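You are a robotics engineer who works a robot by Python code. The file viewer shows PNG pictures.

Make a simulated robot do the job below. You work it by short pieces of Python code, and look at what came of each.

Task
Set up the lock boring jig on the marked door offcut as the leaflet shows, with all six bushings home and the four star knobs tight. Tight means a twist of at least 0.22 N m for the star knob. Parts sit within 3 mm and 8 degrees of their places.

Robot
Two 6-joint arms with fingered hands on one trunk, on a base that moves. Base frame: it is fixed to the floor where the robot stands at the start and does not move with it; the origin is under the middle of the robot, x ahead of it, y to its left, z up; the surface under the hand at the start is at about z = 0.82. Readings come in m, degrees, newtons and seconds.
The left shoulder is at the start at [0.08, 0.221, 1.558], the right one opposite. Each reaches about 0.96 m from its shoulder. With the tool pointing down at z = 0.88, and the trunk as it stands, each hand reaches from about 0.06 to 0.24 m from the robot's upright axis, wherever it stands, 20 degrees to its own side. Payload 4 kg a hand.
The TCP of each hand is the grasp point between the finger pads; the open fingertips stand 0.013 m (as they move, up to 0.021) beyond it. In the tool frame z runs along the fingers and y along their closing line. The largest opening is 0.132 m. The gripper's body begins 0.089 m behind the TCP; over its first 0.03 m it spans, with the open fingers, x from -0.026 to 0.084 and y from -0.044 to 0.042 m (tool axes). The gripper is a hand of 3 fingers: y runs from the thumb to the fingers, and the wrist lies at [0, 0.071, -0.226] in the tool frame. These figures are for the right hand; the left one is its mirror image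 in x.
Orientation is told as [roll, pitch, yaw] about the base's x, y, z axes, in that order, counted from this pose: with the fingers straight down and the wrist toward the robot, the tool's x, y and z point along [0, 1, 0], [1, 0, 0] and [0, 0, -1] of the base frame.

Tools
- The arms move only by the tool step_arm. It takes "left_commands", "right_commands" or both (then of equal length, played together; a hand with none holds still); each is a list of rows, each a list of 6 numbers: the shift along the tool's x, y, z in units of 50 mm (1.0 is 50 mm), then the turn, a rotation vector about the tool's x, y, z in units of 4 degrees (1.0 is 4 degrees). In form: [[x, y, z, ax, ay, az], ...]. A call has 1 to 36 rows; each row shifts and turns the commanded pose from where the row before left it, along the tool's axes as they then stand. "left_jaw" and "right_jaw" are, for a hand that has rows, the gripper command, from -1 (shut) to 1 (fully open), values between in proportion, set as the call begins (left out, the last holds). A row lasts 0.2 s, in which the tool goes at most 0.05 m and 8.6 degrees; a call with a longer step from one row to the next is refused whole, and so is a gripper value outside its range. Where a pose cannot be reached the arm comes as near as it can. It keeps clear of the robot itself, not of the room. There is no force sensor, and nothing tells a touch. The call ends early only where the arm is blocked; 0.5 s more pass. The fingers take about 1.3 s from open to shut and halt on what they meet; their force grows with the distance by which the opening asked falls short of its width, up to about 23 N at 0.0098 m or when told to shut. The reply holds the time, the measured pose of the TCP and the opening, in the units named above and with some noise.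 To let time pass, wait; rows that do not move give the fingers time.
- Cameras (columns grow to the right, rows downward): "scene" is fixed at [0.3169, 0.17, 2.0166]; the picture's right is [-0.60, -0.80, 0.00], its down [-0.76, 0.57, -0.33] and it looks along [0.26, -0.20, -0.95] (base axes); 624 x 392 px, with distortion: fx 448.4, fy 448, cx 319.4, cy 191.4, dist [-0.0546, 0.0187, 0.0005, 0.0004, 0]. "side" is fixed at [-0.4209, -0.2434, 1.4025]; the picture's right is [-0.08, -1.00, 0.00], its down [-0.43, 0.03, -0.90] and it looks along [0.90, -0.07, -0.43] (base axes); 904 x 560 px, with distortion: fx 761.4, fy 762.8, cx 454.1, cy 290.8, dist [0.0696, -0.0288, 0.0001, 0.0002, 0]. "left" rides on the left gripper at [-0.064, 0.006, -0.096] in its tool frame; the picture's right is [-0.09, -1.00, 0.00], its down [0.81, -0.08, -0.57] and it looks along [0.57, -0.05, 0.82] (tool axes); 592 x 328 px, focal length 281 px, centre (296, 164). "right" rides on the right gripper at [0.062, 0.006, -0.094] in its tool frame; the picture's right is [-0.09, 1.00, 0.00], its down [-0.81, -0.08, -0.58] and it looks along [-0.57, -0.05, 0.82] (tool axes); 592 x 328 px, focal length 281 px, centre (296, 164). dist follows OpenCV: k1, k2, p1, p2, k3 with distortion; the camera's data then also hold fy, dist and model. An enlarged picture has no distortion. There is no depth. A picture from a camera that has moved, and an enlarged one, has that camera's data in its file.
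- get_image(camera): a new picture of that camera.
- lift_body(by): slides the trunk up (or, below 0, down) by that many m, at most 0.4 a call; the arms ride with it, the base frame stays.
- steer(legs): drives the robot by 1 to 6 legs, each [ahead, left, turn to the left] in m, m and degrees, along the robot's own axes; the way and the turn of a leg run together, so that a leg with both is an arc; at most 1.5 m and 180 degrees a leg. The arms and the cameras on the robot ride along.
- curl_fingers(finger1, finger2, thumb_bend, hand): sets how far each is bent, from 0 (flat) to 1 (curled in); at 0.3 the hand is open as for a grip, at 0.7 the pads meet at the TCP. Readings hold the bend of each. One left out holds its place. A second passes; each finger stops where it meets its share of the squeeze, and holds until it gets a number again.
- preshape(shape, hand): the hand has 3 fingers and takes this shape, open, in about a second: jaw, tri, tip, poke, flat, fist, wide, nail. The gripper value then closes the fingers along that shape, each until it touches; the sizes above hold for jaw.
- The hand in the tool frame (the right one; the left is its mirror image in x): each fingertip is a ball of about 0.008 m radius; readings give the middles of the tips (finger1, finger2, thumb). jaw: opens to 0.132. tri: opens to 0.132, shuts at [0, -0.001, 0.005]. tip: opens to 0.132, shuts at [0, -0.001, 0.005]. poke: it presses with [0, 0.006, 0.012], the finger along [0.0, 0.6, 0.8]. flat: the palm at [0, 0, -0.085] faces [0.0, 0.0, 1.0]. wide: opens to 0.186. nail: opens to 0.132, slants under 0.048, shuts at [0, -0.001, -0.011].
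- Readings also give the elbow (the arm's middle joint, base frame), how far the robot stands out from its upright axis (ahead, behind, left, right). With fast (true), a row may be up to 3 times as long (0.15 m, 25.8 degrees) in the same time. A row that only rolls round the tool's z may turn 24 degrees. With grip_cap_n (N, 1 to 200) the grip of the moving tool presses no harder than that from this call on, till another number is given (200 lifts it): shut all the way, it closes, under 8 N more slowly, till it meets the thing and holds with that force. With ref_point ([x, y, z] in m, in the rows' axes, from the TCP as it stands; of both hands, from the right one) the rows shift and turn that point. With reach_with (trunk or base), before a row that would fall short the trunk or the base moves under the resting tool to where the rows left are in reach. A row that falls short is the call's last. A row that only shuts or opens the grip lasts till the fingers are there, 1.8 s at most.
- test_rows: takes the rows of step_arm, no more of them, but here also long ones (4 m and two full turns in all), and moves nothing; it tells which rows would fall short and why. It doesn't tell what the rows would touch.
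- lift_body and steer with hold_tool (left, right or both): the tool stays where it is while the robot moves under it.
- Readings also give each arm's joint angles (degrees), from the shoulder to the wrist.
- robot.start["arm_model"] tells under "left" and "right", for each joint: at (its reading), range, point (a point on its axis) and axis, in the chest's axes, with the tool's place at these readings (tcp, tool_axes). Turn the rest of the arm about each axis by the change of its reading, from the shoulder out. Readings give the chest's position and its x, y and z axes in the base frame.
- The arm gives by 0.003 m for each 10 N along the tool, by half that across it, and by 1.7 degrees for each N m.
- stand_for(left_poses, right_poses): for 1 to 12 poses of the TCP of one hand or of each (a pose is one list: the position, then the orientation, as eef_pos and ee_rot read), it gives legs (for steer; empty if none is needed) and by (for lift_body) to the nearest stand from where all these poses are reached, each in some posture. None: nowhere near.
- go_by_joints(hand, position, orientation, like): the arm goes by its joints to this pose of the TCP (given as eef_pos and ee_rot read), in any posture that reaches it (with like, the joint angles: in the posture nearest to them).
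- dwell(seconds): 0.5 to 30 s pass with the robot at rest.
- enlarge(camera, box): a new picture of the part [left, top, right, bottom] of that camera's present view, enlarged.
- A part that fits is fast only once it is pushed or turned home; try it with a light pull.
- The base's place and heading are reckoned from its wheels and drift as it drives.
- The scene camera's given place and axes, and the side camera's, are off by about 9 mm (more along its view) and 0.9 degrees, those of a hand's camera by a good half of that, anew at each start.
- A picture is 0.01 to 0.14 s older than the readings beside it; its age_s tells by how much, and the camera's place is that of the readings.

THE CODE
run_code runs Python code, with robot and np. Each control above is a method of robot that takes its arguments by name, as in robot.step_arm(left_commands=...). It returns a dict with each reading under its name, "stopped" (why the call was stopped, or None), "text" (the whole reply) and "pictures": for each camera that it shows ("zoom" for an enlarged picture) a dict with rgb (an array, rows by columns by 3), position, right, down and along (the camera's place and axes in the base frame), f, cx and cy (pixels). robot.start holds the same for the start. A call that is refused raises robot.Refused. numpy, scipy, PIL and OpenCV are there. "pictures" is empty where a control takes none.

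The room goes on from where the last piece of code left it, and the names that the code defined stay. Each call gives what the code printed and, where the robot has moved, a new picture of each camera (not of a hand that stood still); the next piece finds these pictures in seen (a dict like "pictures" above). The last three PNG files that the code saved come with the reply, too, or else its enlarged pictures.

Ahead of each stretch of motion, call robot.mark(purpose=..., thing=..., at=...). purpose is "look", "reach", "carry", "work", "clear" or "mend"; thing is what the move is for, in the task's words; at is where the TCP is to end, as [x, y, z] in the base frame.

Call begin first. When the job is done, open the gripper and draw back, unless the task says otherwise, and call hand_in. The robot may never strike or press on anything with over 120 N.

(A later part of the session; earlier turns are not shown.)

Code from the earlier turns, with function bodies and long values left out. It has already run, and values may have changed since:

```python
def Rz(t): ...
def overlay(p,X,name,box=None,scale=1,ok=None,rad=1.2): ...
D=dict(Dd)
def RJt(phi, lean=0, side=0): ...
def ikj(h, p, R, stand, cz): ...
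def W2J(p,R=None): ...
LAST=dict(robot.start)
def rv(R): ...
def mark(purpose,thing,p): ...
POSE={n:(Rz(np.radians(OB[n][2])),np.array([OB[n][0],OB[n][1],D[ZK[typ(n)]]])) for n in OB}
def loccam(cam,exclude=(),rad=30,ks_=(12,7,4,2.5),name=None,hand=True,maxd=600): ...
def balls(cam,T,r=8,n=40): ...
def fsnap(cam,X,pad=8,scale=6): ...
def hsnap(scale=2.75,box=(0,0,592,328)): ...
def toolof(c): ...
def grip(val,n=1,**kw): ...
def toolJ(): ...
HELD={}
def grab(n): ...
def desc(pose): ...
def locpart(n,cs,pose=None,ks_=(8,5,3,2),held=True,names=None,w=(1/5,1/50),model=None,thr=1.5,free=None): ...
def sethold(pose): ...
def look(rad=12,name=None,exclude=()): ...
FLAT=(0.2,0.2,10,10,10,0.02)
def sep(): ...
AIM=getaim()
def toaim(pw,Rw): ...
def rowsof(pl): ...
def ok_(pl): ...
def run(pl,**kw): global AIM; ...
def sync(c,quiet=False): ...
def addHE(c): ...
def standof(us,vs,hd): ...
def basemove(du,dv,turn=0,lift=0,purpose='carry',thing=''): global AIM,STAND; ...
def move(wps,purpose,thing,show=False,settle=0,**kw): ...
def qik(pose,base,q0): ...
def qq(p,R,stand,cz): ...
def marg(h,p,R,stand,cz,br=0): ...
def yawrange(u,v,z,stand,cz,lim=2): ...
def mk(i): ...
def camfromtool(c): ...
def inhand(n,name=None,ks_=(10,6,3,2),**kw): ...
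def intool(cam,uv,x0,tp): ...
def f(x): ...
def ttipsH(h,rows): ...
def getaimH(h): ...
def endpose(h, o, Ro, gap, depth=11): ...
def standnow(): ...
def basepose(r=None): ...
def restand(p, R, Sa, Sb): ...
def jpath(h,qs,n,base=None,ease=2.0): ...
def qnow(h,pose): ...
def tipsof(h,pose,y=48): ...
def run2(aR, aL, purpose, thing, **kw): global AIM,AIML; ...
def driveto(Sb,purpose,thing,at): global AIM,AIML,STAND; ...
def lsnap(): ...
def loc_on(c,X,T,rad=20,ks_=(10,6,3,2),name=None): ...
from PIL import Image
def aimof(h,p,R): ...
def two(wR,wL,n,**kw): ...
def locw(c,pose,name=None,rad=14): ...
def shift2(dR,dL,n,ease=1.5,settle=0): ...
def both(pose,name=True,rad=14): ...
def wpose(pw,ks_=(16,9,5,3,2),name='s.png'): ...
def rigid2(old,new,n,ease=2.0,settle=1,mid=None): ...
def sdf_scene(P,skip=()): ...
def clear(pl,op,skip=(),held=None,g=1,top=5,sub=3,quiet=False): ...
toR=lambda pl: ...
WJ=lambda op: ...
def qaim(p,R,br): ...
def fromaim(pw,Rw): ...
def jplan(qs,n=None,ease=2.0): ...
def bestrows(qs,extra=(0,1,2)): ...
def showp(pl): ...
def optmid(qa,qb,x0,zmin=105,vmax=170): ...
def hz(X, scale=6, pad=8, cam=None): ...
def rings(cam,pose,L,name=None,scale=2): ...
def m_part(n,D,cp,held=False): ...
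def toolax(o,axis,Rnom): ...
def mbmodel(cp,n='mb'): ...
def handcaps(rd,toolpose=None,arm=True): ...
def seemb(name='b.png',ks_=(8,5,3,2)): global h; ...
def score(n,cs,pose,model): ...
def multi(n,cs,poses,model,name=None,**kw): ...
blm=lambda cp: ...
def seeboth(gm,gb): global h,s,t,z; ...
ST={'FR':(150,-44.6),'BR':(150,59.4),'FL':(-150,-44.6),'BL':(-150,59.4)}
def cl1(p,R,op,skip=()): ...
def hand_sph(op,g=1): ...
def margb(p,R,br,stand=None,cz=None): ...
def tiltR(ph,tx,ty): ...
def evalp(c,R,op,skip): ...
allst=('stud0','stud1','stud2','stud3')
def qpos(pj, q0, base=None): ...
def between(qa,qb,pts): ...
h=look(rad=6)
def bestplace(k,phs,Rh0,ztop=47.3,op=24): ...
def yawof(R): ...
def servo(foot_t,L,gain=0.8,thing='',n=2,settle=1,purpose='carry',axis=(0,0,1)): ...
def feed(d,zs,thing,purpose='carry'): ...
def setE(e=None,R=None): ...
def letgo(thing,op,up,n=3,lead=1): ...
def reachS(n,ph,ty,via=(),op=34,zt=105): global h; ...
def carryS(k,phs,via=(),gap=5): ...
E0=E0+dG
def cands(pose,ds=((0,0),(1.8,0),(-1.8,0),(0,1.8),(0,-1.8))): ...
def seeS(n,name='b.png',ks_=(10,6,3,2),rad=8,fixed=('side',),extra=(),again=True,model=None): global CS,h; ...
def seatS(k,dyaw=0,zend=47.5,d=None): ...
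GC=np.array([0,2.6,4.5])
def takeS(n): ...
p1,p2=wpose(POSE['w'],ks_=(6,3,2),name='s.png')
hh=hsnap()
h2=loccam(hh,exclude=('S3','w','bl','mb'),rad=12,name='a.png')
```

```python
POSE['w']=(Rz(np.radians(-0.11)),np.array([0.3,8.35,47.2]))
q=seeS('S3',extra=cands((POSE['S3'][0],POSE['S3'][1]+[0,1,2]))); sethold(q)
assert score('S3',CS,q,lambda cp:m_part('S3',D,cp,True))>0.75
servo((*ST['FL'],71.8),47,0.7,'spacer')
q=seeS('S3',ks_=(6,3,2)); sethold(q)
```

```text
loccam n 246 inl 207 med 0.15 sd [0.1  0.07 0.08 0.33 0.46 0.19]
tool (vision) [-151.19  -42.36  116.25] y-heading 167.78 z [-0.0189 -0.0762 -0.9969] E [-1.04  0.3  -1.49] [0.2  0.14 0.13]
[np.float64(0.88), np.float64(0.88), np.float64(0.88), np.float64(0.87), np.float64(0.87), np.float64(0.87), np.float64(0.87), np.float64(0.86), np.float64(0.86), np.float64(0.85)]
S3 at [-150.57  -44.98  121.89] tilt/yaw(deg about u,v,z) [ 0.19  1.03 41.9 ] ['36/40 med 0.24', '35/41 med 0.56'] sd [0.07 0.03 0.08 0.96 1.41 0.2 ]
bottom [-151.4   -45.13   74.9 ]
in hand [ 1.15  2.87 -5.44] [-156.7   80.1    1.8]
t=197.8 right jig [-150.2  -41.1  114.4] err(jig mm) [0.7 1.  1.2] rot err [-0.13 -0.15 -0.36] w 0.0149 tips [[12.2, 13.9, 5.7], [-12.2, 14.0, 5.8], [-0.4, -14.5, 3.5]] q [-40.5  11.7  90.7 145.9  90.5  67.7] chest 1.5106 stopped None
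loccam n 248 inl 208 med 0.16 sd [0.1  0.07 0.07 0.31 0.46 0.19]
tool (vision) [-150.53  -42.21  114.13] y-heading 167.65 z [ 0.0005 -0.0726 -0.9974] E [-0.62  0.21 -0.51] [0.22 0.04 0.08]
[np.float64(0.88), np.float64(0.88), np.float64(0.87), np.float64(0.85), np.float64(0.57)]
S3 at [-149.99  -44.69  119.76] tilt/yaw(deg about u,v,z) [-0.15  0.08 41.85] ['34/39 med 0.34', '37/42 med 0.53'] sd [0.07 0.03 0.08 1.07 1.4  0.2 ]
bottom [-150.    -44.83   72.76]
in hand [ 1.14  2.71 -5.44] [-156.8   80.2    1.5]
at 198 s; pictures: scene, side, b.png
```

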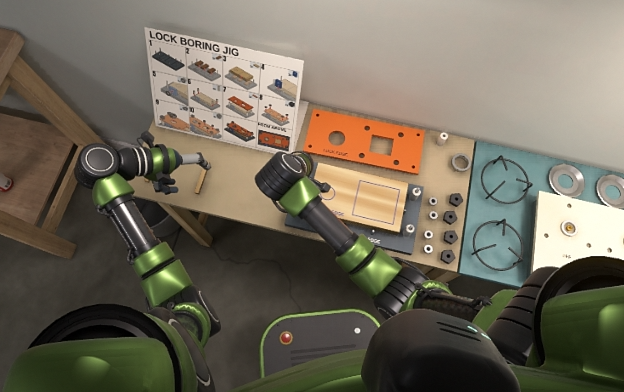

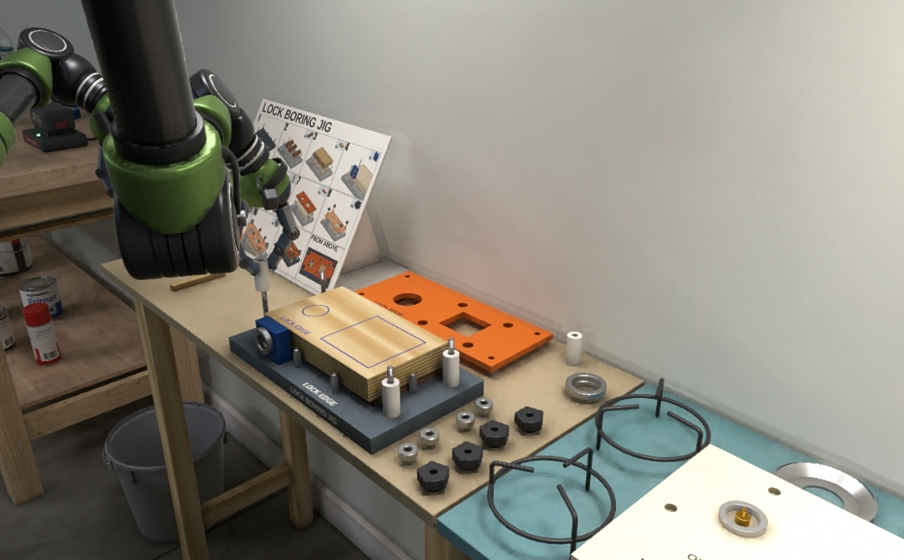

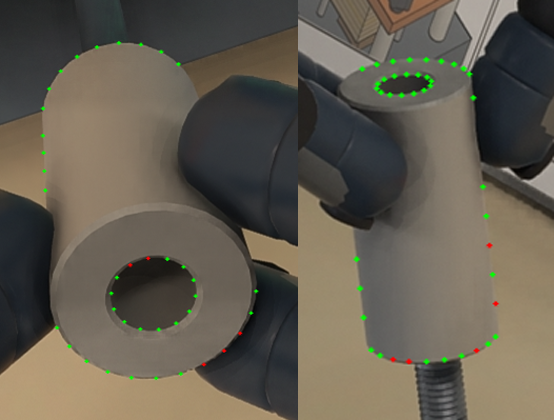

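```python
q=seatS('FL',0,47.8)
```

```text
t=199.0 right jig [-149.1  -41.2  104.7] err(jig mm) [ 1.4  0.8 -0.2] rot err [-0.15 -0.05 -0.31] w 0.0149 tips [[12.2, 13.9, 5.7], [-12.2, 14.0, 5.8], [-0.4, -14.5, 3.5]] q [-40.5  11.6  89.3 145.9  89.2  68.6] chest 1.5106 stopped None
loccam n 227 inl 184 med 0.17 sd [0.09 0.08 0.07 0.34 0.47 0.21]
tool (vision) [-150.1   -41.9   103.94] y-heading 167.64 z [ 0.0012 -0.0727 -0.9974] E [-0.2   0.33 -1.43] [ 0.21 -0.    0.07]
[np.float64(0.85), np.float64(0.85), np.float64(0.85), np.float64(0.85), np.float64(0.85)]
S3 at [-149.6   -44.4   109.58] tilt/yaw(deg about u,v,z) [-0.19 -0.   41.84] ['33/39 med 0.23', '36/42 med 0.39'] sd [0.07 0.03 0.08 1.03 1.45 0.2 ]
bottom [-149.55  -44.54   62.58]
in hand [ 1.11  2.73 -5.44] [-156.8   80.2    1.6]
clear [('w', (9.7, 2.0, [12, 16, 5])), ('pins', (20.3, 3.0, [0, -26, -7]))]
t=200.7 right jig [-149.2  -42.7   43.1] err(jig mm) [ 1.2 -0.6  0.9] rot err [-0.15 -0.01 -0.3 ] w 0.0149 tips [[12.2, 13.9, 5.7], [-13.0, 14.2, 3.9], [-0.4, -14.5, 3.5]] q [-40.5  11.6  78.9 145.3  80.6  74.5] chest 1.5106 stopped None
loccam n 137 inl 107 med 0.24 sd [0.08 0.05 0.04 0.34 0.7  0.26]
tool (vision) [-149.76  -42.37   42.16] y-heading 167.63 z [ 0.0007 -0.0725 -0.9974] E [ 0.42  0.   -1.43] [0.23 0.02 0.06]
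[np.float64(0.75), np.float64(0.69), np.float64(0.55), np.float64(0.52), np.float64(0.39)]
S3 at [-149.23  -44.78   47.7 ] tilt/yaw(deg about u,v,z) [-0.13  0.29 41.83] ['17/28 med 0.32', '17/20 med 0.36'] sd [0.1  0.04 0.1  1.27 2.88 0.2 ]
bottom [-149.41  -44.96    0.7 ]
at 201 s; pictures: scene, right, side, b.png
```

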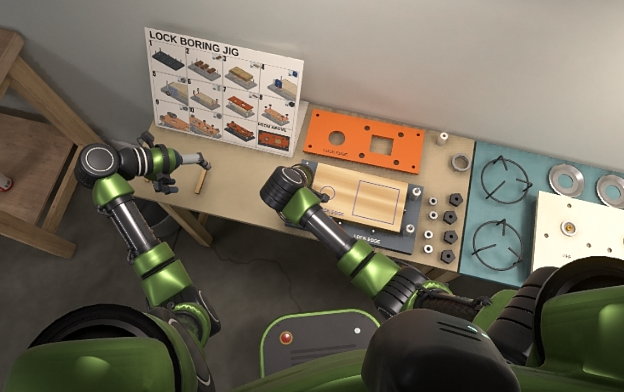

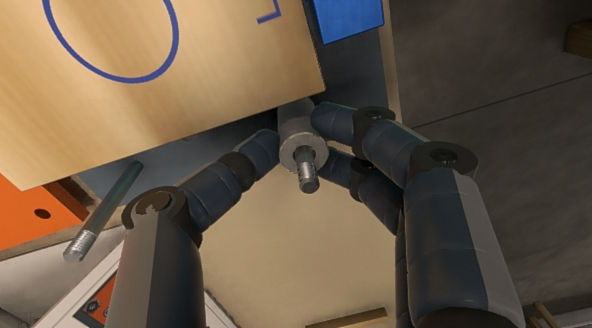

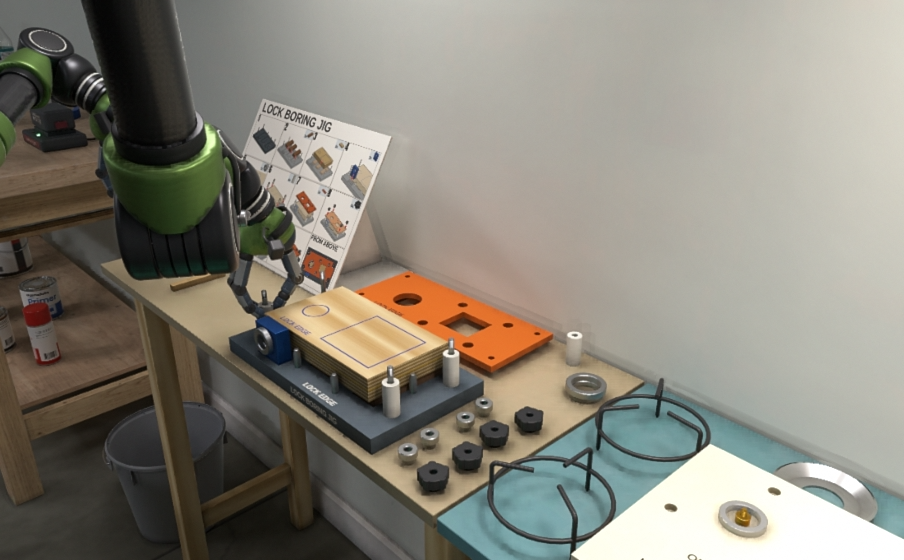

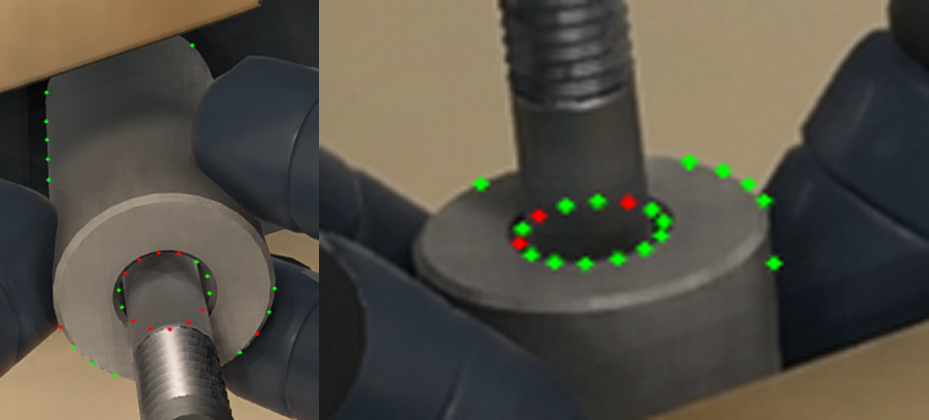

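```python
POSE['S3']=(np.eye(3),np.array([-149.5,-44.8,47.5]))
Rg=tiltR(-256,-3.5,-11); pg=POSE['S4'][1]+[0,0,-8]-Rg@GC; print([cl1(pg+[0,0,d],Rg,34,('S4',)) for d in(0,60)],margb(pg,Rg,1))
u,v=ST['BL']; print([(ph,*evalp((u,v,39.5),tiltR(ph,-4,-11),24,allst)) for ph in range(-212,-186,4)])
letgo('spacer',26,46)
E0s=E0.copy(); E0=np.array([-0.2,2.0,-1.2])
reachS('S4',-256,-11,via=[((-60,20,115),0.2),((150,205,110),0.8)])
E0=E0s; Image.fromarray(h['rgb'][::3,::3]).save('a.png')
```

```text
[(18.1, 'wall'), (18.1, 'wall')] 17.048773800801154
[(-212, np.float64(17.97861140770445), (1.5, 'w')), (-208, np.float64(16.718837788585375), (3.7, 'w')), (-204, np.float64(15.28546556496616), (5.8, 'w')), (-200, np.float64(13.678119312656008), (8.0, 'w')), (-196, np.float64(11.897210609298895), (10.1, 'w')), (-192, np.float64(9.944362198785257), (8.4, 'w')), (-188, np.float64(7.822880606625972), (6.5, 'w'))]
t=202.7 right jig [-149.8  -43.    88.2] err(jig mm) [-0.  -0.6  0. ] rot err [-0.16 -0.04 -0.29] w 0.0267 tips [[11.8, 21.2, 5.5], [-12.1, 20.4, 5.5], [0.1, -21.4, 4.4]] q [-40.6  11.4  86.7 145.8  87.   70.3] chest 1.5106 stopped None
right 18 rows; q min [-39.   7.  52. 142.  68.  68.] max [ 12.  27.  97. 146.  89.  98.] step 9.0 unreach 0
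clear [('S4', (6.2, 15.0, [-12, 25, 5])), ('stud2', (12.3, 0.3, [-12, 25, 5])), ('wall', (18.1, 17.0, [0, -54, -44])), ('o', (27.4, 17.0, [-12, 25, 5]))]
t=206.8 right jig [208.4 254.4  21.3] err(jig mm) [ 1.5 -0.8  1.4] rot err [-0.16  0.19 -0.39] w 0.0362 tips [[12.0, 24.7, 4.4], [-12.0, 24.6, 5.1], [-0.5, -26.2, 3.7]] q [ 12.   25.9  53.3 142.2  68.6  98.2] chest 1.5109 stopped None
loccam n 121 inl 110 med 0.23 sd [0.09 0.18 0.09 1.4  0.54 0.44]
tool (vision) [207.56 254.62  19.21] y-heading 104.25 z [-0.104   0.17   -0.9799] E [ 0.41  1.43 -1.88] [ 0.09 -0.12  0.27]
spacer middle in tool [-0.8  3.1  4. ]
at 207 s; pictures: scene, right, side, a.png
```

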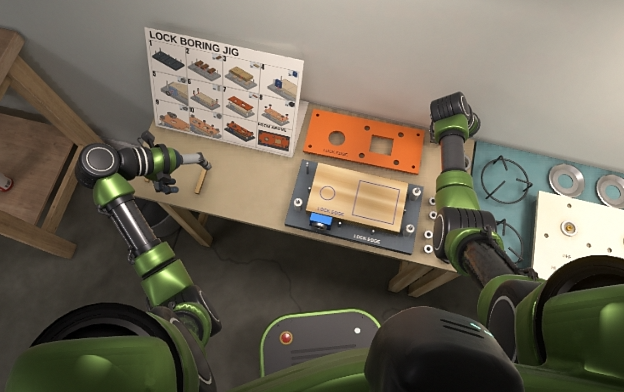

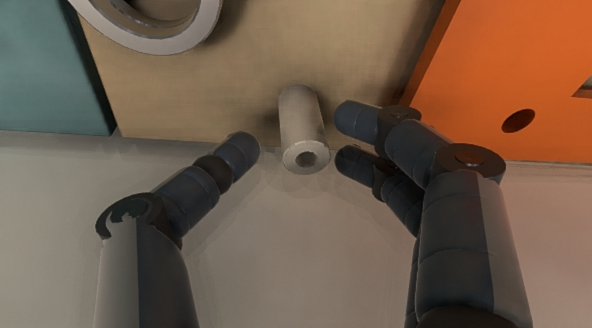

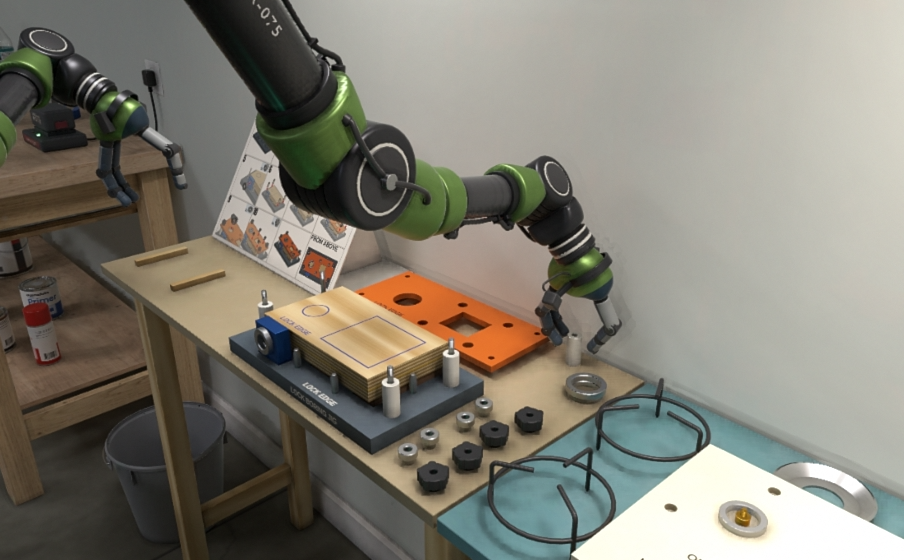

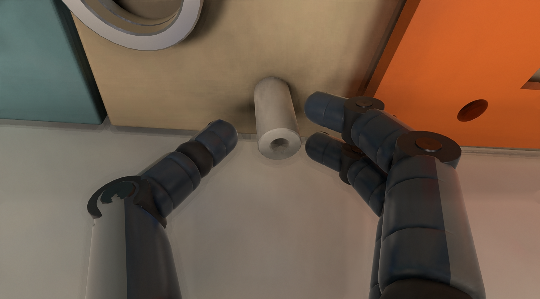

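```python
takeS('S4'); q=carryS('BL',range(-210,-186,2),via=[((90,185,128),0.45)])
```

```text
t=208.6 right jig [208.5 254.3  21.2] err(jig mm) [ 0.9 -0.3  2. ] rot err [-0.13  0.23 -0.31] w 0.0146 tips [[11.9, 12.5, 5.0], [-11.7, 15.4, 5.1], [-0.3, -15.1, 3.5]] q [ 12.   25.9  53.2 142.2  68.6  98.2] chest 1.5109 stopped None
sep 29.05
[np.float64(0.8), np.float64(0.8), np.float64(0.8), np.float64(0.36), np.float64(0.3)]
S4 at [205.2  255.77  23.9 ] tilt/yaw(deg about u,v,z) [ 0.69 -1.28  0.01] ['34/39 med 0.24', '29/41 med 0.44'] sd [0.04 0.09 0.08 1.58 1.17 0.2 ]
bottom [206.25 256.34 -23.09]
[-2.5  2.3 -4.1] [-0.184  0.085 -0.979]
place BL (-196, 11, (8.7, 'w'))
clear [('stud3', (8.6, 15.0, 'held')), ('wall', (19.3, 0.0, [0, -50, -43])), ('w', (31.2, 15.0, 'held')), ('o', (59.7, 0.0, 'held'))]
right 18 rows; q min [-28.  12.  55. 142.  70.  66.] max [ 12.  26.  92. 153.  81.  97.] step 9.0 unreach 0
t=212.4 right jig [-146.8   60.8  117.5] err(jig mm) [1.  0.  0.6] rot err [-0.09  0.21 -0.45] w 0.0152 tips [[11.4, 12.2, 5.2], [-11.7, 15.4, 5.1], [-0.3, -15.1, 3.5]] q [-28.   14.9  86.2 152.5  76.9  68.2] chest 1.5118 stopped None
loccam n 210 inl 197 med 0.13 sd [0.11 0.1  0.08 0.39 0.52 0.23]
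tool (vision) [-148.28   60.91  116.46] y-heading 163.89 z [-0.2043 -0.0269 -0.9785] E [-0.37  0.67 -1.02] [0.22 0.16 0.26]
[np.float64(0.96), np.float64(0.96), np.float64(0.96), np.float64(0.96), np.float64(0.96)]
S4 at [-150.19   59.77  121.52] tilt/yaw(deg about u,v,z) [ 0.24  1.14 59.65] ['37/39 med 0.19', '39/40 med 0.42', '0'] sd [0.08 0.04 0.07 1.12 1.43 0.2 ]
bottom [-151.06   59.5    74.53]
in hand [-2.41  2.04 -4.54] [ 138.9 -108.9  -16.1]
stud (-150, 59.4)
at 212 s; pictures: scene, right, side, b.png
```

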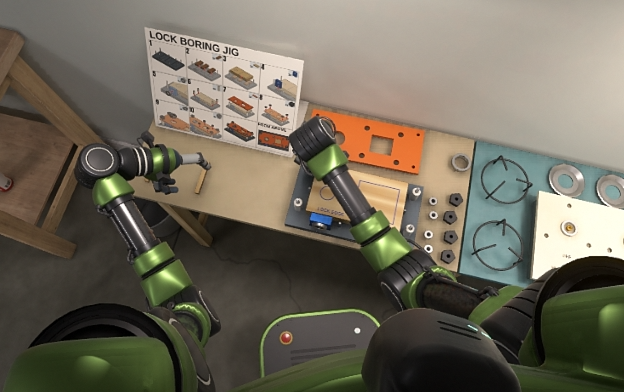

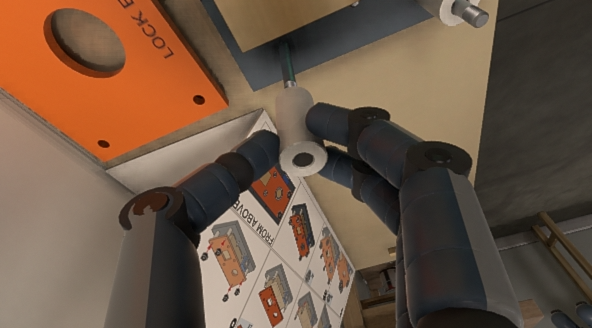

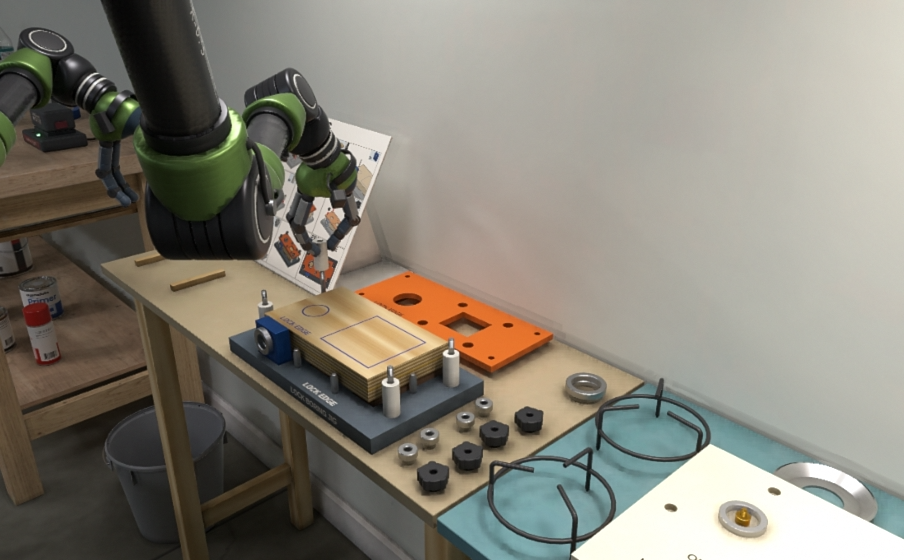

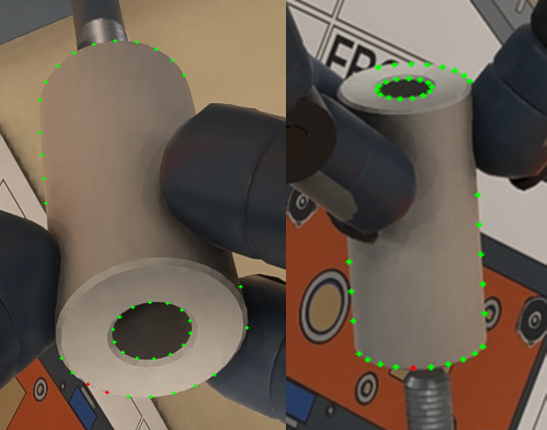

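```python
servo((*ST['BL'],71.8),47,0.6,'spacer')
q=seeS('S4',ks_=(6,3,2),name=None); sethold(q); foot=q[1]-47*q[0][:,2]; assert np.hypot(*(foot[:2]-ST['BL']))<1.0
q=seatS('BL',0,47.8)
```

```text
t=213.2 right jig [-148.6   61.2  113.6] err(jig mm) [-0.2  0.6 -0.2] rot err [-0.21  0.   -0.38] w 0.0152 tips [[11.4, 12.2, 5.2], [-11.7, 15.4, 5.1], [-0.3, -15.1, 3.5]] q [-28.6  15.3  85.1 151.4  77.1  68.6] chest 1.5118 stopped None
loccam n 218 inl 201 med 0.14 sd [0.1  0.09 0.08 0.37 0.51 0.21]
tool (vision) [-148.86   60.21  112.88] y-heading 163.77 z [-0.1843 -0.0231 -0.9826] E [-0.8   0.28 -1.92] [0.1  0.05 0.22]
[np.float64(0.95), np.float64(0.92), np.float64(0.92), np.float64(0.75), np.float64(0.6)]
S4 at [-150.92   59.08  117.84] tilt/yaw(deg about u,v,z) [-0.19 -0.08 59.61] ['37/39 med 0.25', '39/40 med 0.40'] sd [0.09 0.05 0.08 1.27 1.69 0.2 ]
bottom [-150.8    58.98   70.84]
in hand [-2.47  2.03 -4.46] [ 138.8 -108.9  -16.2]
t=214.5 right jig [-146.8   61.2  106. ] err(jig mm) [1.5 0.6 0.4] rot err [-0.08  0.11 -0.34] w 0.0152 tips [[11.4, 12.2, 5.2], [-11.7, 15.4, 5.1], [-0.3, -15.1, 3.5]] q [-28.5  15.2  84.2 151.3  76.2  69. ] chest 1.5118 stopped None
loccam n 222 inl 204 med 0.14 sd [0.1  0.08 0.07 0.33 0.51 0.21]
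tool (vision) [-147.89   60.25  106.27] y-heading 163.79 z [-0.1842 -0.0233 -0.9826] E [-0.47 -0.02 -1.19] [0.09 0.05 0.24]
[np.float64(0.89), np.float64(0.89), np.float64(0.89), np.float64(0.87), np.float64(0.86)]
S4 at [-149.94   59.1   111.23] tilt/yaw(deg about u,v,z) [-0.18 -0.07 59.63] ['37/39 med 0.21', '33/40 med 0.40'] sd [0.1  0.04 0.09 1.19 1.69 0.2 ]
bottom [-149.82   59.01   64.23]
in hand [-2.45  2.04 -4.47] [ 138.9 -108.9  -16.2]
clear [('w', (7.9, 3.0, [0, -26, -7])), ('pins', (21.6, 3.0, [12, 23, -4]))]
t=216.2 right jig [-146.7   60.9   42.9] err(jig mm) [1.3 0.5 0. ] rot err [-0.08  0.12 -0.26] w 0.0152 tips [[11.4, 12.2, 5.2], [-11.7, 15.4, 5.1], [-0.3, -15.1, 3.5]] q [-28.4  15.5  73.1 149.5  66.8  74.5] chest 1.5118 stopped None
loccam n 169 inl 154 med 0.18 sd [0.06 0.05 0.04 0.22 0.53 0.18]
tool (vision) [-147.15   60.39   42.9 ] y-heading 163.76 z [-0.1833 -0.0228 -0.9828] E [ 0.31 -0.09 -1.12] [ 0.12 -0.01  0.22]
[np.float64(0.68), np.float64(0.68), np.float64(0.58), np.float64(0.57), np.float64(0.53)]
S4 at [-149.03   59.18   48.07] tilt/yaw(deg about u,v,z) [ 0.29  0.08 59.61] ['15/22 med 0.14', '12/18 med 0.44'] sd [0.13 0.04 0.12 3.54 5.92 0.2 ]
bottom [-149.2    59.34    1.07]
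at 216 s; pictures: scene, right, side, b.png
```

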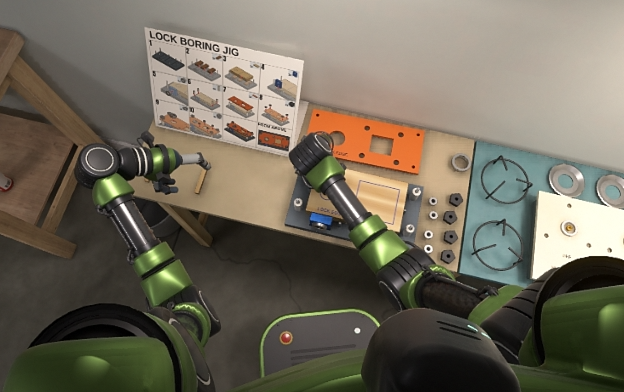

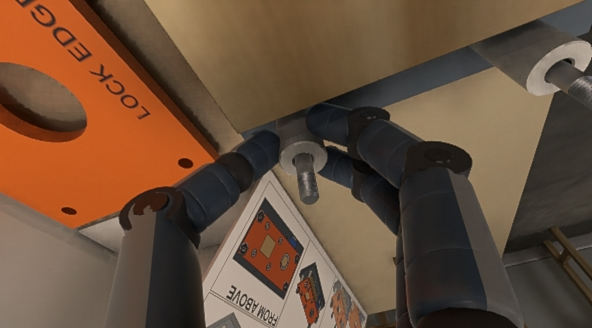

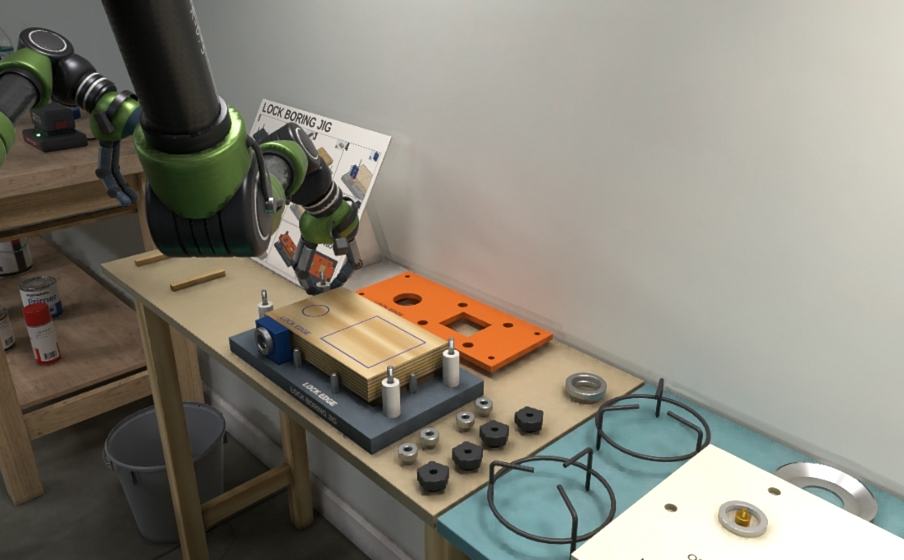

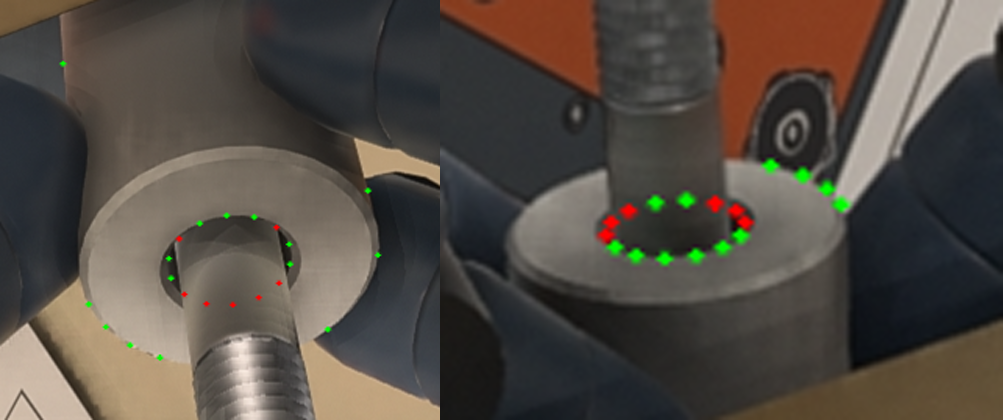

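```python
POSE['S4']=(np.eye(3),np.array([-149.5,59.3,47.5]))
Sn=standnow(); Ro_,oo_=POSE['o']; print(desc(POSE['o']))
for cz in(1.46,1.512,1.55,1.585):
  for ph,br in((-260,1),(-90,0)):
    out=[]
    for p,yaw in(((-35,194,-2),1.55),((-35,194,70),1.55),((-21,4,100),0),((-21,4,62),0)):
        S=ikj('right',p,RJt(ph+yaw),Sn,cz); out.append(S[br][0].round(0).astype(int).tolist() if S else None)
    print(cz,ph,out)
def yawr(u,v,z,stand,cz,br,lim=2,tilt=(0,0)):
    ph=np.arange(-460,120,4); out=[]; cur=[]; pq=None
    for a in ph:
        R=tiltR(a,*tilt); S=ikj('right',(u,v,z),R,stand,cz); g=bool(S) and margb((u,v,z),R,br,stand,cz)>lim
        if g and cur and np.abs(S[br][0]-pq).max()>60: out.append(cur); cur=[]
        if g: cur.append(a); pq=S[br][0]
        elif cur: out.append(cur); cur=[]
    if cur: out.append(cur)
    o=sorted({(int(c[-1]-c[0]),int((c[0]+400)%360-400)) for c in out},reverse=True); return [(a,b,b+a) for a,b in o[:2]]
for cz in(1.512,1.585):
    for k,(u,v) in ST.items(): print(cz,k,'br0',yawr(u,v,78,Sn,cz,0),'br1',yawr(u,v,78,Sn,cz,1))
```

```text
at [-14.57 198.31  -1.88] tilt/yaw(deg about u,v,z) [0.   0.   1.55]
1.46 -260 [None, [-14, 39, 48, 142, 101, 109], [-26, 12, 96, 139, 126, 106], [-26, 11, 91, 142, 121, 110]]
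1.46 -90 [[-1, 31, 50, 40, -71, 99], [-1, 29, 66, 38, -82, 107], [-9, 1, 110, 35, -89, 124], [-9, 0, 104, 35, -84, 121]]
1.512 -260 [None, [-14, 44, 30, 143, 91, 117], [-26, 11, 89, 143, 119, 112], [-26, 11, 82, 145, 114, 116]]
1.512 -90 [[-1, 38, 28, 45, -60, 88], [-1, 30, 55, 39, -74, 101], [-9, 0, 102, 35, -82, 119], [-9, -1, 96, 36, -77, 116]]
1.55 -260 [None, None, [-26, 11, 82, 145, 114, 116], [-26, 12, 75, 146, 109, 120]]
1.55 -90 [None, [-1, 33, 44, 41, -68, 96], [-9, -1, 96, 36, -77, 116], [-9, 0, 89, 37, -72, 112]]
1.585 -260 [None, None, [-26, 12, 76, 146, 109, 120], [-26, 13, 67, 147, 103, 124]]
1.585 -90 [None, [-1, 38, 28, 45, -60, 87], [-9, 0, 90, 37, -72, 112], [-9, 1, 82, 38, -67, 108]]
1.512 FR br0 [(96, -268, -172), (56, -120, -64)] br1 [(84, -268, -184), (56, -120, -64)]
1.512 BR br0 [(100, -276, -176), (96, -160, -64)] br1 [(84, -276, -192), (80, -144, -64)]
1.512 FL br0 [(108, -244, -136), (104, -116, -12)] br1 [(92, -104, -12), (92, -244, -152)]
1.512 BL br0 [(136, -128, 8), (136, -280, -144)] br1 [(120, -112, 8), (120, -280, -160)]
1.585 FR br0 [(116, -288, -172), (84, -128, -44)] br1 [(104, -288, -184), (84, -128, -44)]
1.585 BR br0 [(124, -300, -176), (120, -160, -40)] br1 [(112, -300, -188), (108, -148, -40)]
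1.585 FL br0 [(324, -100, 224), (236, -120, 116)] br1 [(128, -108, 20), (128, -276, -148)]
1.585 BL br0 [(100, -128, -28), (100, -244, -144)] br1 [(88, -116, -28), (88, -244, -156)]
at 216 s; pictures: none, as the robot has not moved
```

```python
for cz in(1.50,1.545,1.585):
    row=[]
    for d in range(380,640,20):
        st_=standof(0,-d,0); a=yawr(0,0,78,st_,cz,0,lim=1); b=yawr(0,0,78,st_,cz,1,lim=1); row.append((d,a[0][0] if a else 0,b[0][0] if b else 0))
    print(cz,row)
```

```text
1.5 [(380, 96, 84), (400, 96, 84), (420, 100, 84), (440, 100, 84), (460, 104, 88), (480, 108, 92), (500, 112, 96), (520, 116, 100), (540, 124, 108), (560, 152, 124), (580, 120, 108), (600, 100, 88), (620, 84, 72)]
1.545 [(380, 108, 96), (400, 108, 96), (420, 112, 100), (440, 116, 104), (460, 120, 108), (480, 124, 112), (500, 136, 124), (520, 288, 128), (540, 136, 124), (560, 112, 100), (580, 92, 80), (600, 76, 64), (620, 60, 48)]
1.585 [(380, 124, 112), (400, 124, 112), (420, 128, 116), (440, 136, 124), (460, 148, 128), (480, 288, 128), (500, 288, 128), (520, 124, 112), (540, 104, 92), (560, 84, 76), (580, 68, 60), (600, 52, 44), (620, 36, 28)]
at 216 s; pictures: none, as the robot has not moved
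```

```python
print(tiltR(0,-7,0)@np.array([0,0.6428,-0.766]))
for tx in(-5,-8,-11):
  for cz in(1.55,1.585):
    row=[]
    for d in range(280,600,20):
        st_=standof(0,-d,10); a=yawr(0,0,78,st_,cz,0,lim=1,tilt=(tx,0)); row.append((d,a[0][0] if a else 0))
    print(tx,cz,row)
```

```text
[0.     0.5447 0.8386]
-5 1.55 [(280, 112), (300, 112), (320, 112), (340, 112), (360, 116), (380, 116), (400, 116), (420, 120), (440, 124), (460, 128), (480, 132), (500, 144), (520, 288), (540, 288), (560, 132), (580, 100)]
-5 1.585 [(280, 124), (300, 124), (320, 124), (340, 128), (360, 128), (380, 132), (400, 132), (420, 140), (440, 144), (460, 164), (480, 288), (500, 288), (520, 288), (540, 124), (560, 96), (580, 72)]
-8 1.55 [(280, 116), (300, 116), (320, 116), (340, 116), (360, 120), (380, 120), (400, 120), (420, 124), (440, 128), (460, 132), (480, 140), (500, 152), (520, 288), (540, 288), (560, 288), (580, 112)]
-8 1.585 [(280, 132), (300, 132), (320, 132), (340, 132), (360, 136), (380, 136), (400, 140), (420, 148), (440, 156), (460, 288), (480, 288), (500, 288), (520, 288), (540, 152), (560, 104), (580, 72)]
-11 1.55 [(280, 124), (300, 124), (320, 124), (340, 124), (360, 124), (380, 124), (400, 128), (420, 128), (440, 132), (460, 140), (480, 144), (500, 164), (520, 288), (540, 288), (560, 288), (580, 140)]
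-11 1.585 [(280, 144), (300, 144), (320, 144), (340, 144), (360, 144), (380, 148), (400, 152), (420, 164), (440, 288), (460, 288), (480, 288), (500, 288), (520, 288), (540, 288), (560, 124), (580, 76)]
at 216 s; pictures: none, as the robot has not moved
```

```python
letgo('spacer',26,46); setE(); p,R=toolJ()
Ro_,oo_=POSE['o']; GRo=RJt(-85)
# thumb on the round hole's edge, two fingers on the window's left edge
thumb=np.array([-80+24.4-6,-9.0]); ydir=GRo[:2,1]; Ls=(18+6-thumb[0])/ydir[0]; Gto=np.r_[thumb+ydir*(Ls/2+0.5),-5.5+4.6]; print(Ls,Gto)
picko=(oo_+Ro_@Gto,Ro_@GRo); print(picko[0],qaim(*picko,0))
qa=qaim(p+[3,5,22],R,1); qb=qaim(picko[0]+[0,0,62],picko[1],0)
qs=between(qa,qb,[[-110,110,135],[-55,175,110]])+[qaim(picko[0]+[0,0,30],picko[1],0)]; print(np.round(qs))
pl,Q=bestrows(qs); showp(pl); clear(pl,86,top=6); print(np.abs(np.diff(Q,axis=0)).max(0)); ok_(pl)
Image.fromarray(h['rgb'][::3,::3]).save('a.png')
```

```text
t=218.1 right jig [-147.9   61.8   87.8] err(jig mm) [-0.7  1.4 -1.1] rot err [-0.1   0.17 -0.34] w 0.0255 tips [[12.4, 21.6, 5.0], [-11.7, 20.9, 4.7], [1.1, -21.0, 3.9]] q [-28.4  15.1  81.2 150.9  73.4  70.5] chest 1.5118 stopped None
85.92697809371053 [-18.3019  -5.2119  -0.9   ]
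[-32.7268 192.6093  -2.7847] [ -0.8741  40.1659  23.986   45.1499 -62.0732  82.3232]
[[-28.  16.  84. 152.  76.  68.]
 [-29.   6.  93. 138.  57.  71.]
 [-28.  -0.  95. 124.  38.  75.]
 [-23.  -3.  92. 110.  19.  78.]
 [-15.  -4.  90.  96.   0.  82.]
 [ -7.  -1.  87.  82. -19.  85.]
 [ -1.   4.  84.  68. -38.  89.]
 [  1.  12.  77.  54. -57.  92.]
 [ -1.  31.  51.  40. -75.  96.]
 [ -1.  34.  41.  42. -70.  90.]]
min |q5| 0.76 rows 24
[[-146, 64, 93], [-140, 73, 105], [-134, 82, 113], [-129, 88, 118], [-123, 95, 123], [-118, 102, 128], [-112, 110, 132], [-106, 117, 133], [-100, 125, 133], [-94, 133, 131], [-87, 142, 128], [-81, 150, 125], [-74, 158, 121], [-68, 166, 116], [-63, 172, 111], [-58, 177, 104], [-54, 181, 95], [-51, 184, 86], [-48, 187, 76], [-45, 190, 66], [-43, 193, 60], [-38, 194, 54], [-34, 193, 37], [-33, 193, 27]]
clear [('wall', (11.9, 22.0, [70, 6, -104])), ('o', (16.1, 23.0, [12, 51, 5])), ('stud3', (27.8, 4.3, [-12, 51, 5])), ('table', (37.5, 23.0, [12, 51, 5])), ('w', (40.0, 0.0, [12, 51, 5])), ('S4', (45.5, 3.0, [12, 51, 5]))]
[ 3.6117  5.0256 10.2679  6.5266  8.8922  2.2714]
at 218 s; pictures: scene, right, side, a.png
```

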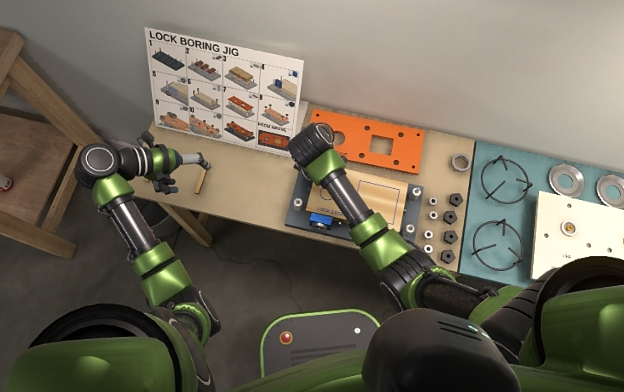

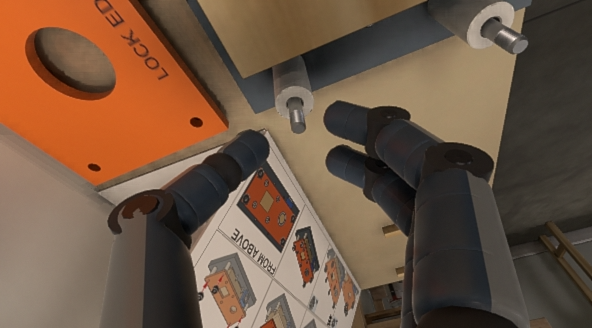

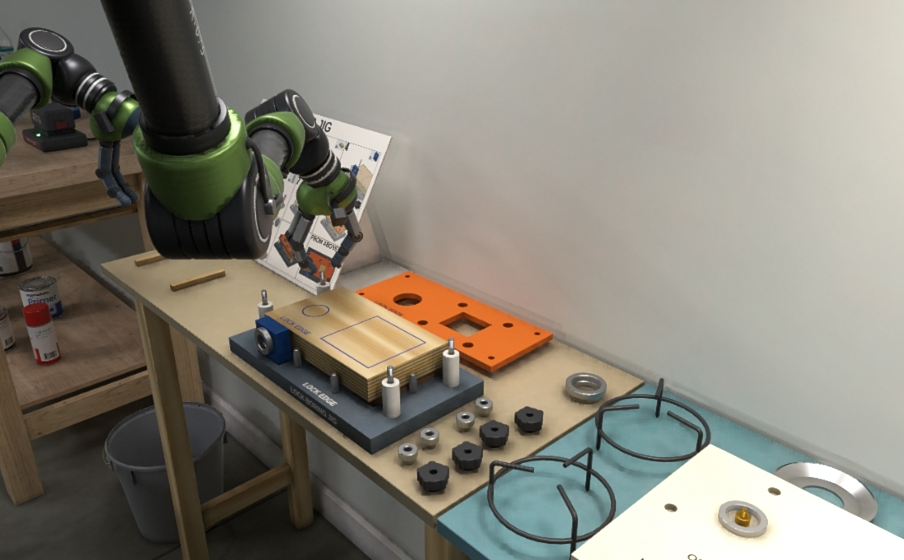

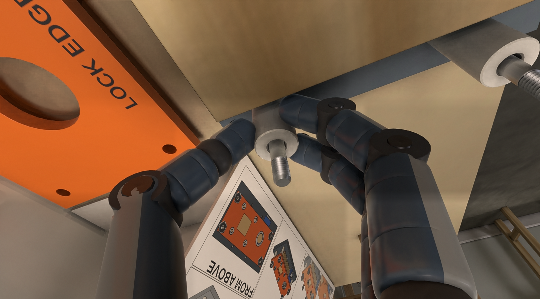

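```python
GRo=RJt(-85,2); picko=(oo_+Ro_@Gto,Ro_@GRo)
qb=qaim(picko[0]+[0,-4,62],picko[1],0)
qs=between(qa,qb,[[-110,105,132],[-55,168,110]])+[qaim(picko[0]+[0,0,30],picko[1],0)]
pl,Q=bestrows(qs,extra=(0,1,2,3)); a=clear(pl,86,top=4); ok_(pl); mark('reach','orange plate',pl[-1][0]); r=run(pl,right_jaw=WJ(86))
h=look(rad=20,name='a.png')
s=fsnap('side',np.array([[-120,130,-10],[80,290,150],[80,130,-10]]),pad=20,scale=4); Image.fromarray(s['rgb']).save('s.png')
```

```text
min |q5| 0.74 rows 22
clear [('o', (15.8, 21.0, [-12, 51, 5])), ('wall', (15.8, 21.0, [70, 6, -104])), ('stud3', (27.2, 4.3, [-12, 51, 5])), ('table', (37.3, 21.0, [-12, 51, 5]))]
t=223.1 right jig [-32.8 192.6  27.5] err(jig mm) [-0.  -0.   0.2] rot err [-0.11  0.16 -0.21] w 0.0868 tips [[11.5, 50.0, 5.2], [-11.9, 50.5, 5.1], [-0.8, -51.6, 5.3]] q [ -1.1  31.1  46.   41.2 -69.8  90.8] chest 1.5132 stopped None
loccam n 241 inl 193 med 0.26 sd [0.07 0.07 0.06 0.42 0.3  0.26]
tool (vision) [-32.73 192.05  26.31] y-heading -83.46 z [-0.0063  0.0323 -0.9995] E [ 0.09 -0.06 -1.51] [-0.03  0.23  0.35]
at 223 s; pictures: scene, right, side, a.png, s.png
```

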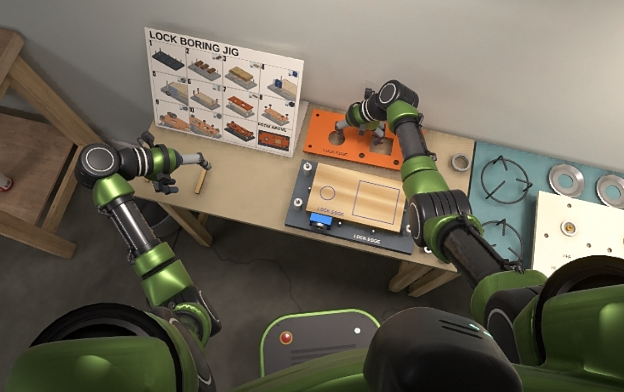

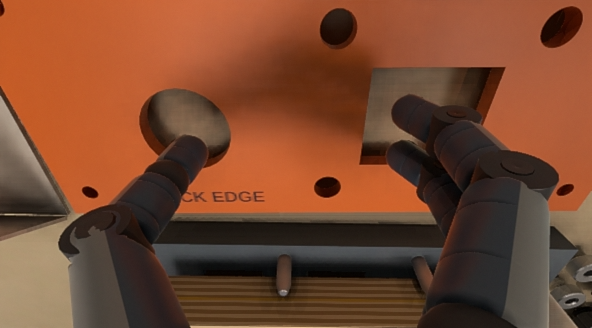

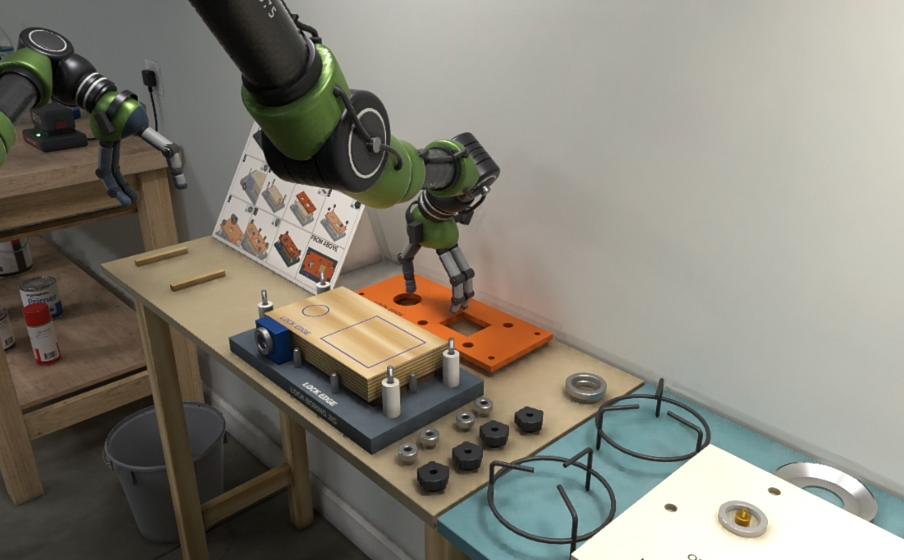

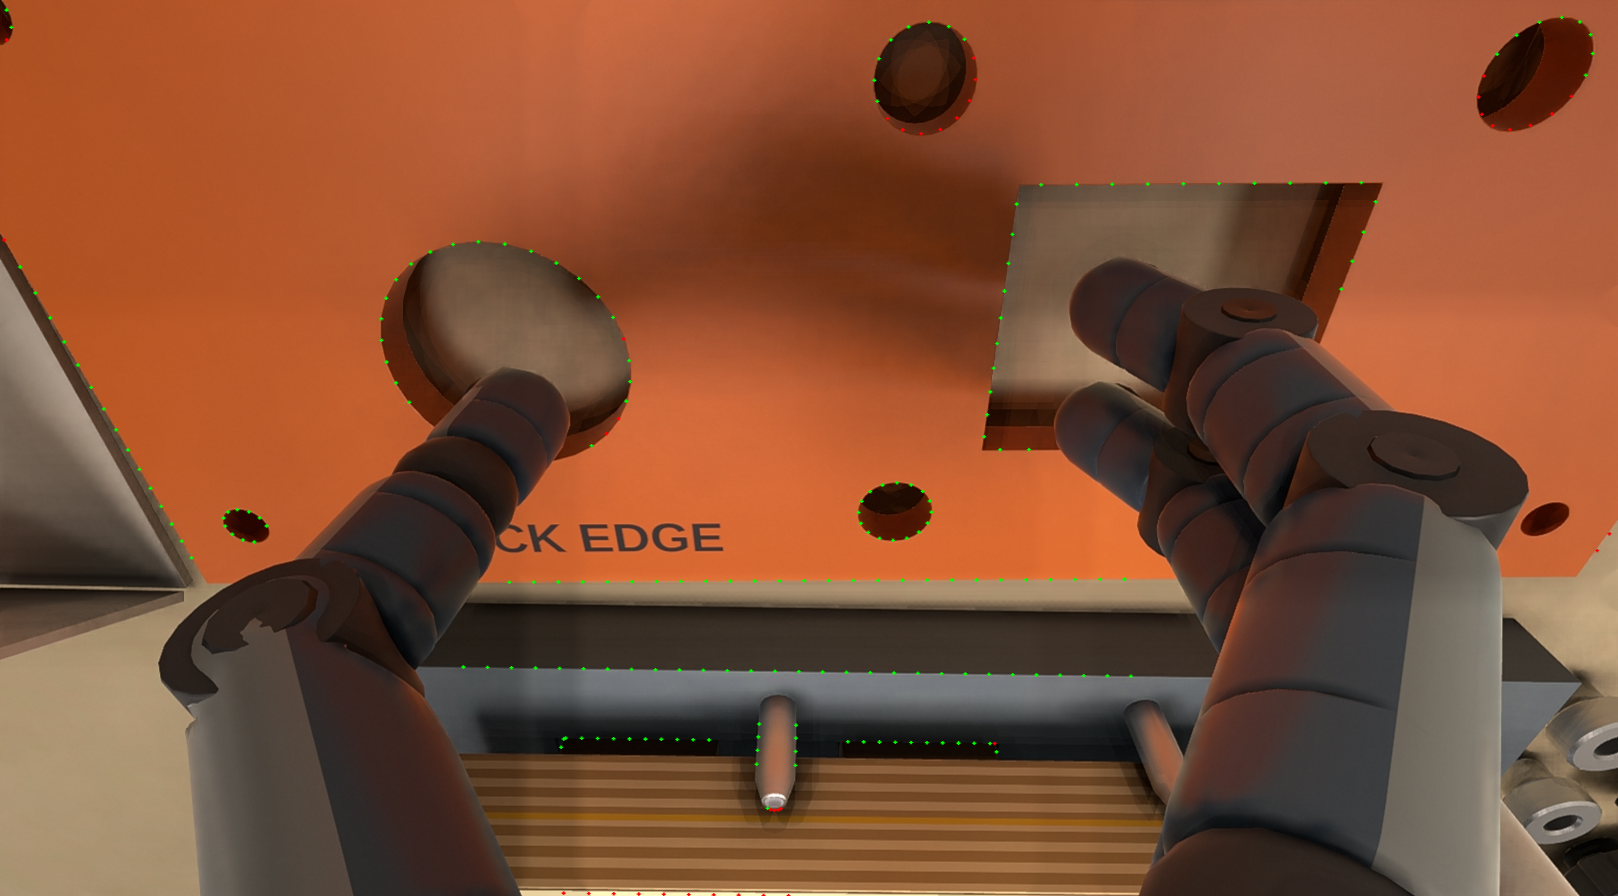

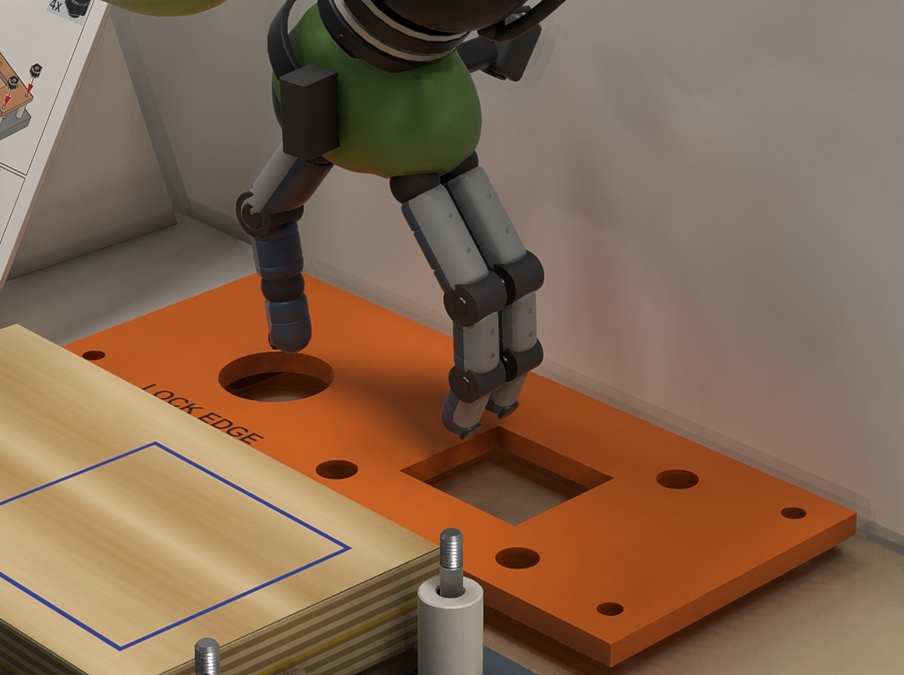

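```python
tg=(picko[0]+[0,0,-0.3],picko[1])
move([tg],'reach','orange plate',n=4,settle=1)
h=look(rad=6); p,R=toolJ(); print('tips in plate',((p+np.array(LAST['right_fingertips'])*1000@R.T-oo_)@Ro_).round(1))
s=fsnap('side',np.array([[-120,150,-10],[80,240,40]]),pad=20,scale=5); overlay(s,balls(s,p+np.array(LAST['right_fingertips'])*1000@R.T),'s.png',None,1)
```

```text
t=224.4 right jig [-32.8 193.2  -2.9] err(jig mm) [-0.   0.6  0.1] rot err [-0.15 -0.35 -0.31] w 0.0868 tips [[11.5, 50.0, 5.2], [-11.9, 50.5, 5.1], [-0.8, -51.6, 5.3]] q [ -1.3  35.4  33.2  43.1 -63.4  84.9] chest 1.5132 stopped None
loccam n 176 inl 138 med 0.29 sd [0.06 0.06 0.06 0.48 0.29 0.3 ]
tool (vision) [-32.63 193.14  -3.93] y-heading -83.45 z [ 0.0024  0.0319 -0.9995] E [ 0.19  0.47 -2.36] [-0.2   0.04  0.36]
tips in plate [[ 30.6  11.3  -6.6]
 [ 33.2 -12.   -7.2]
 [-69.5  -9.8  -7.7]]
at 224 s; pictures: scene, right, side, s.png
```

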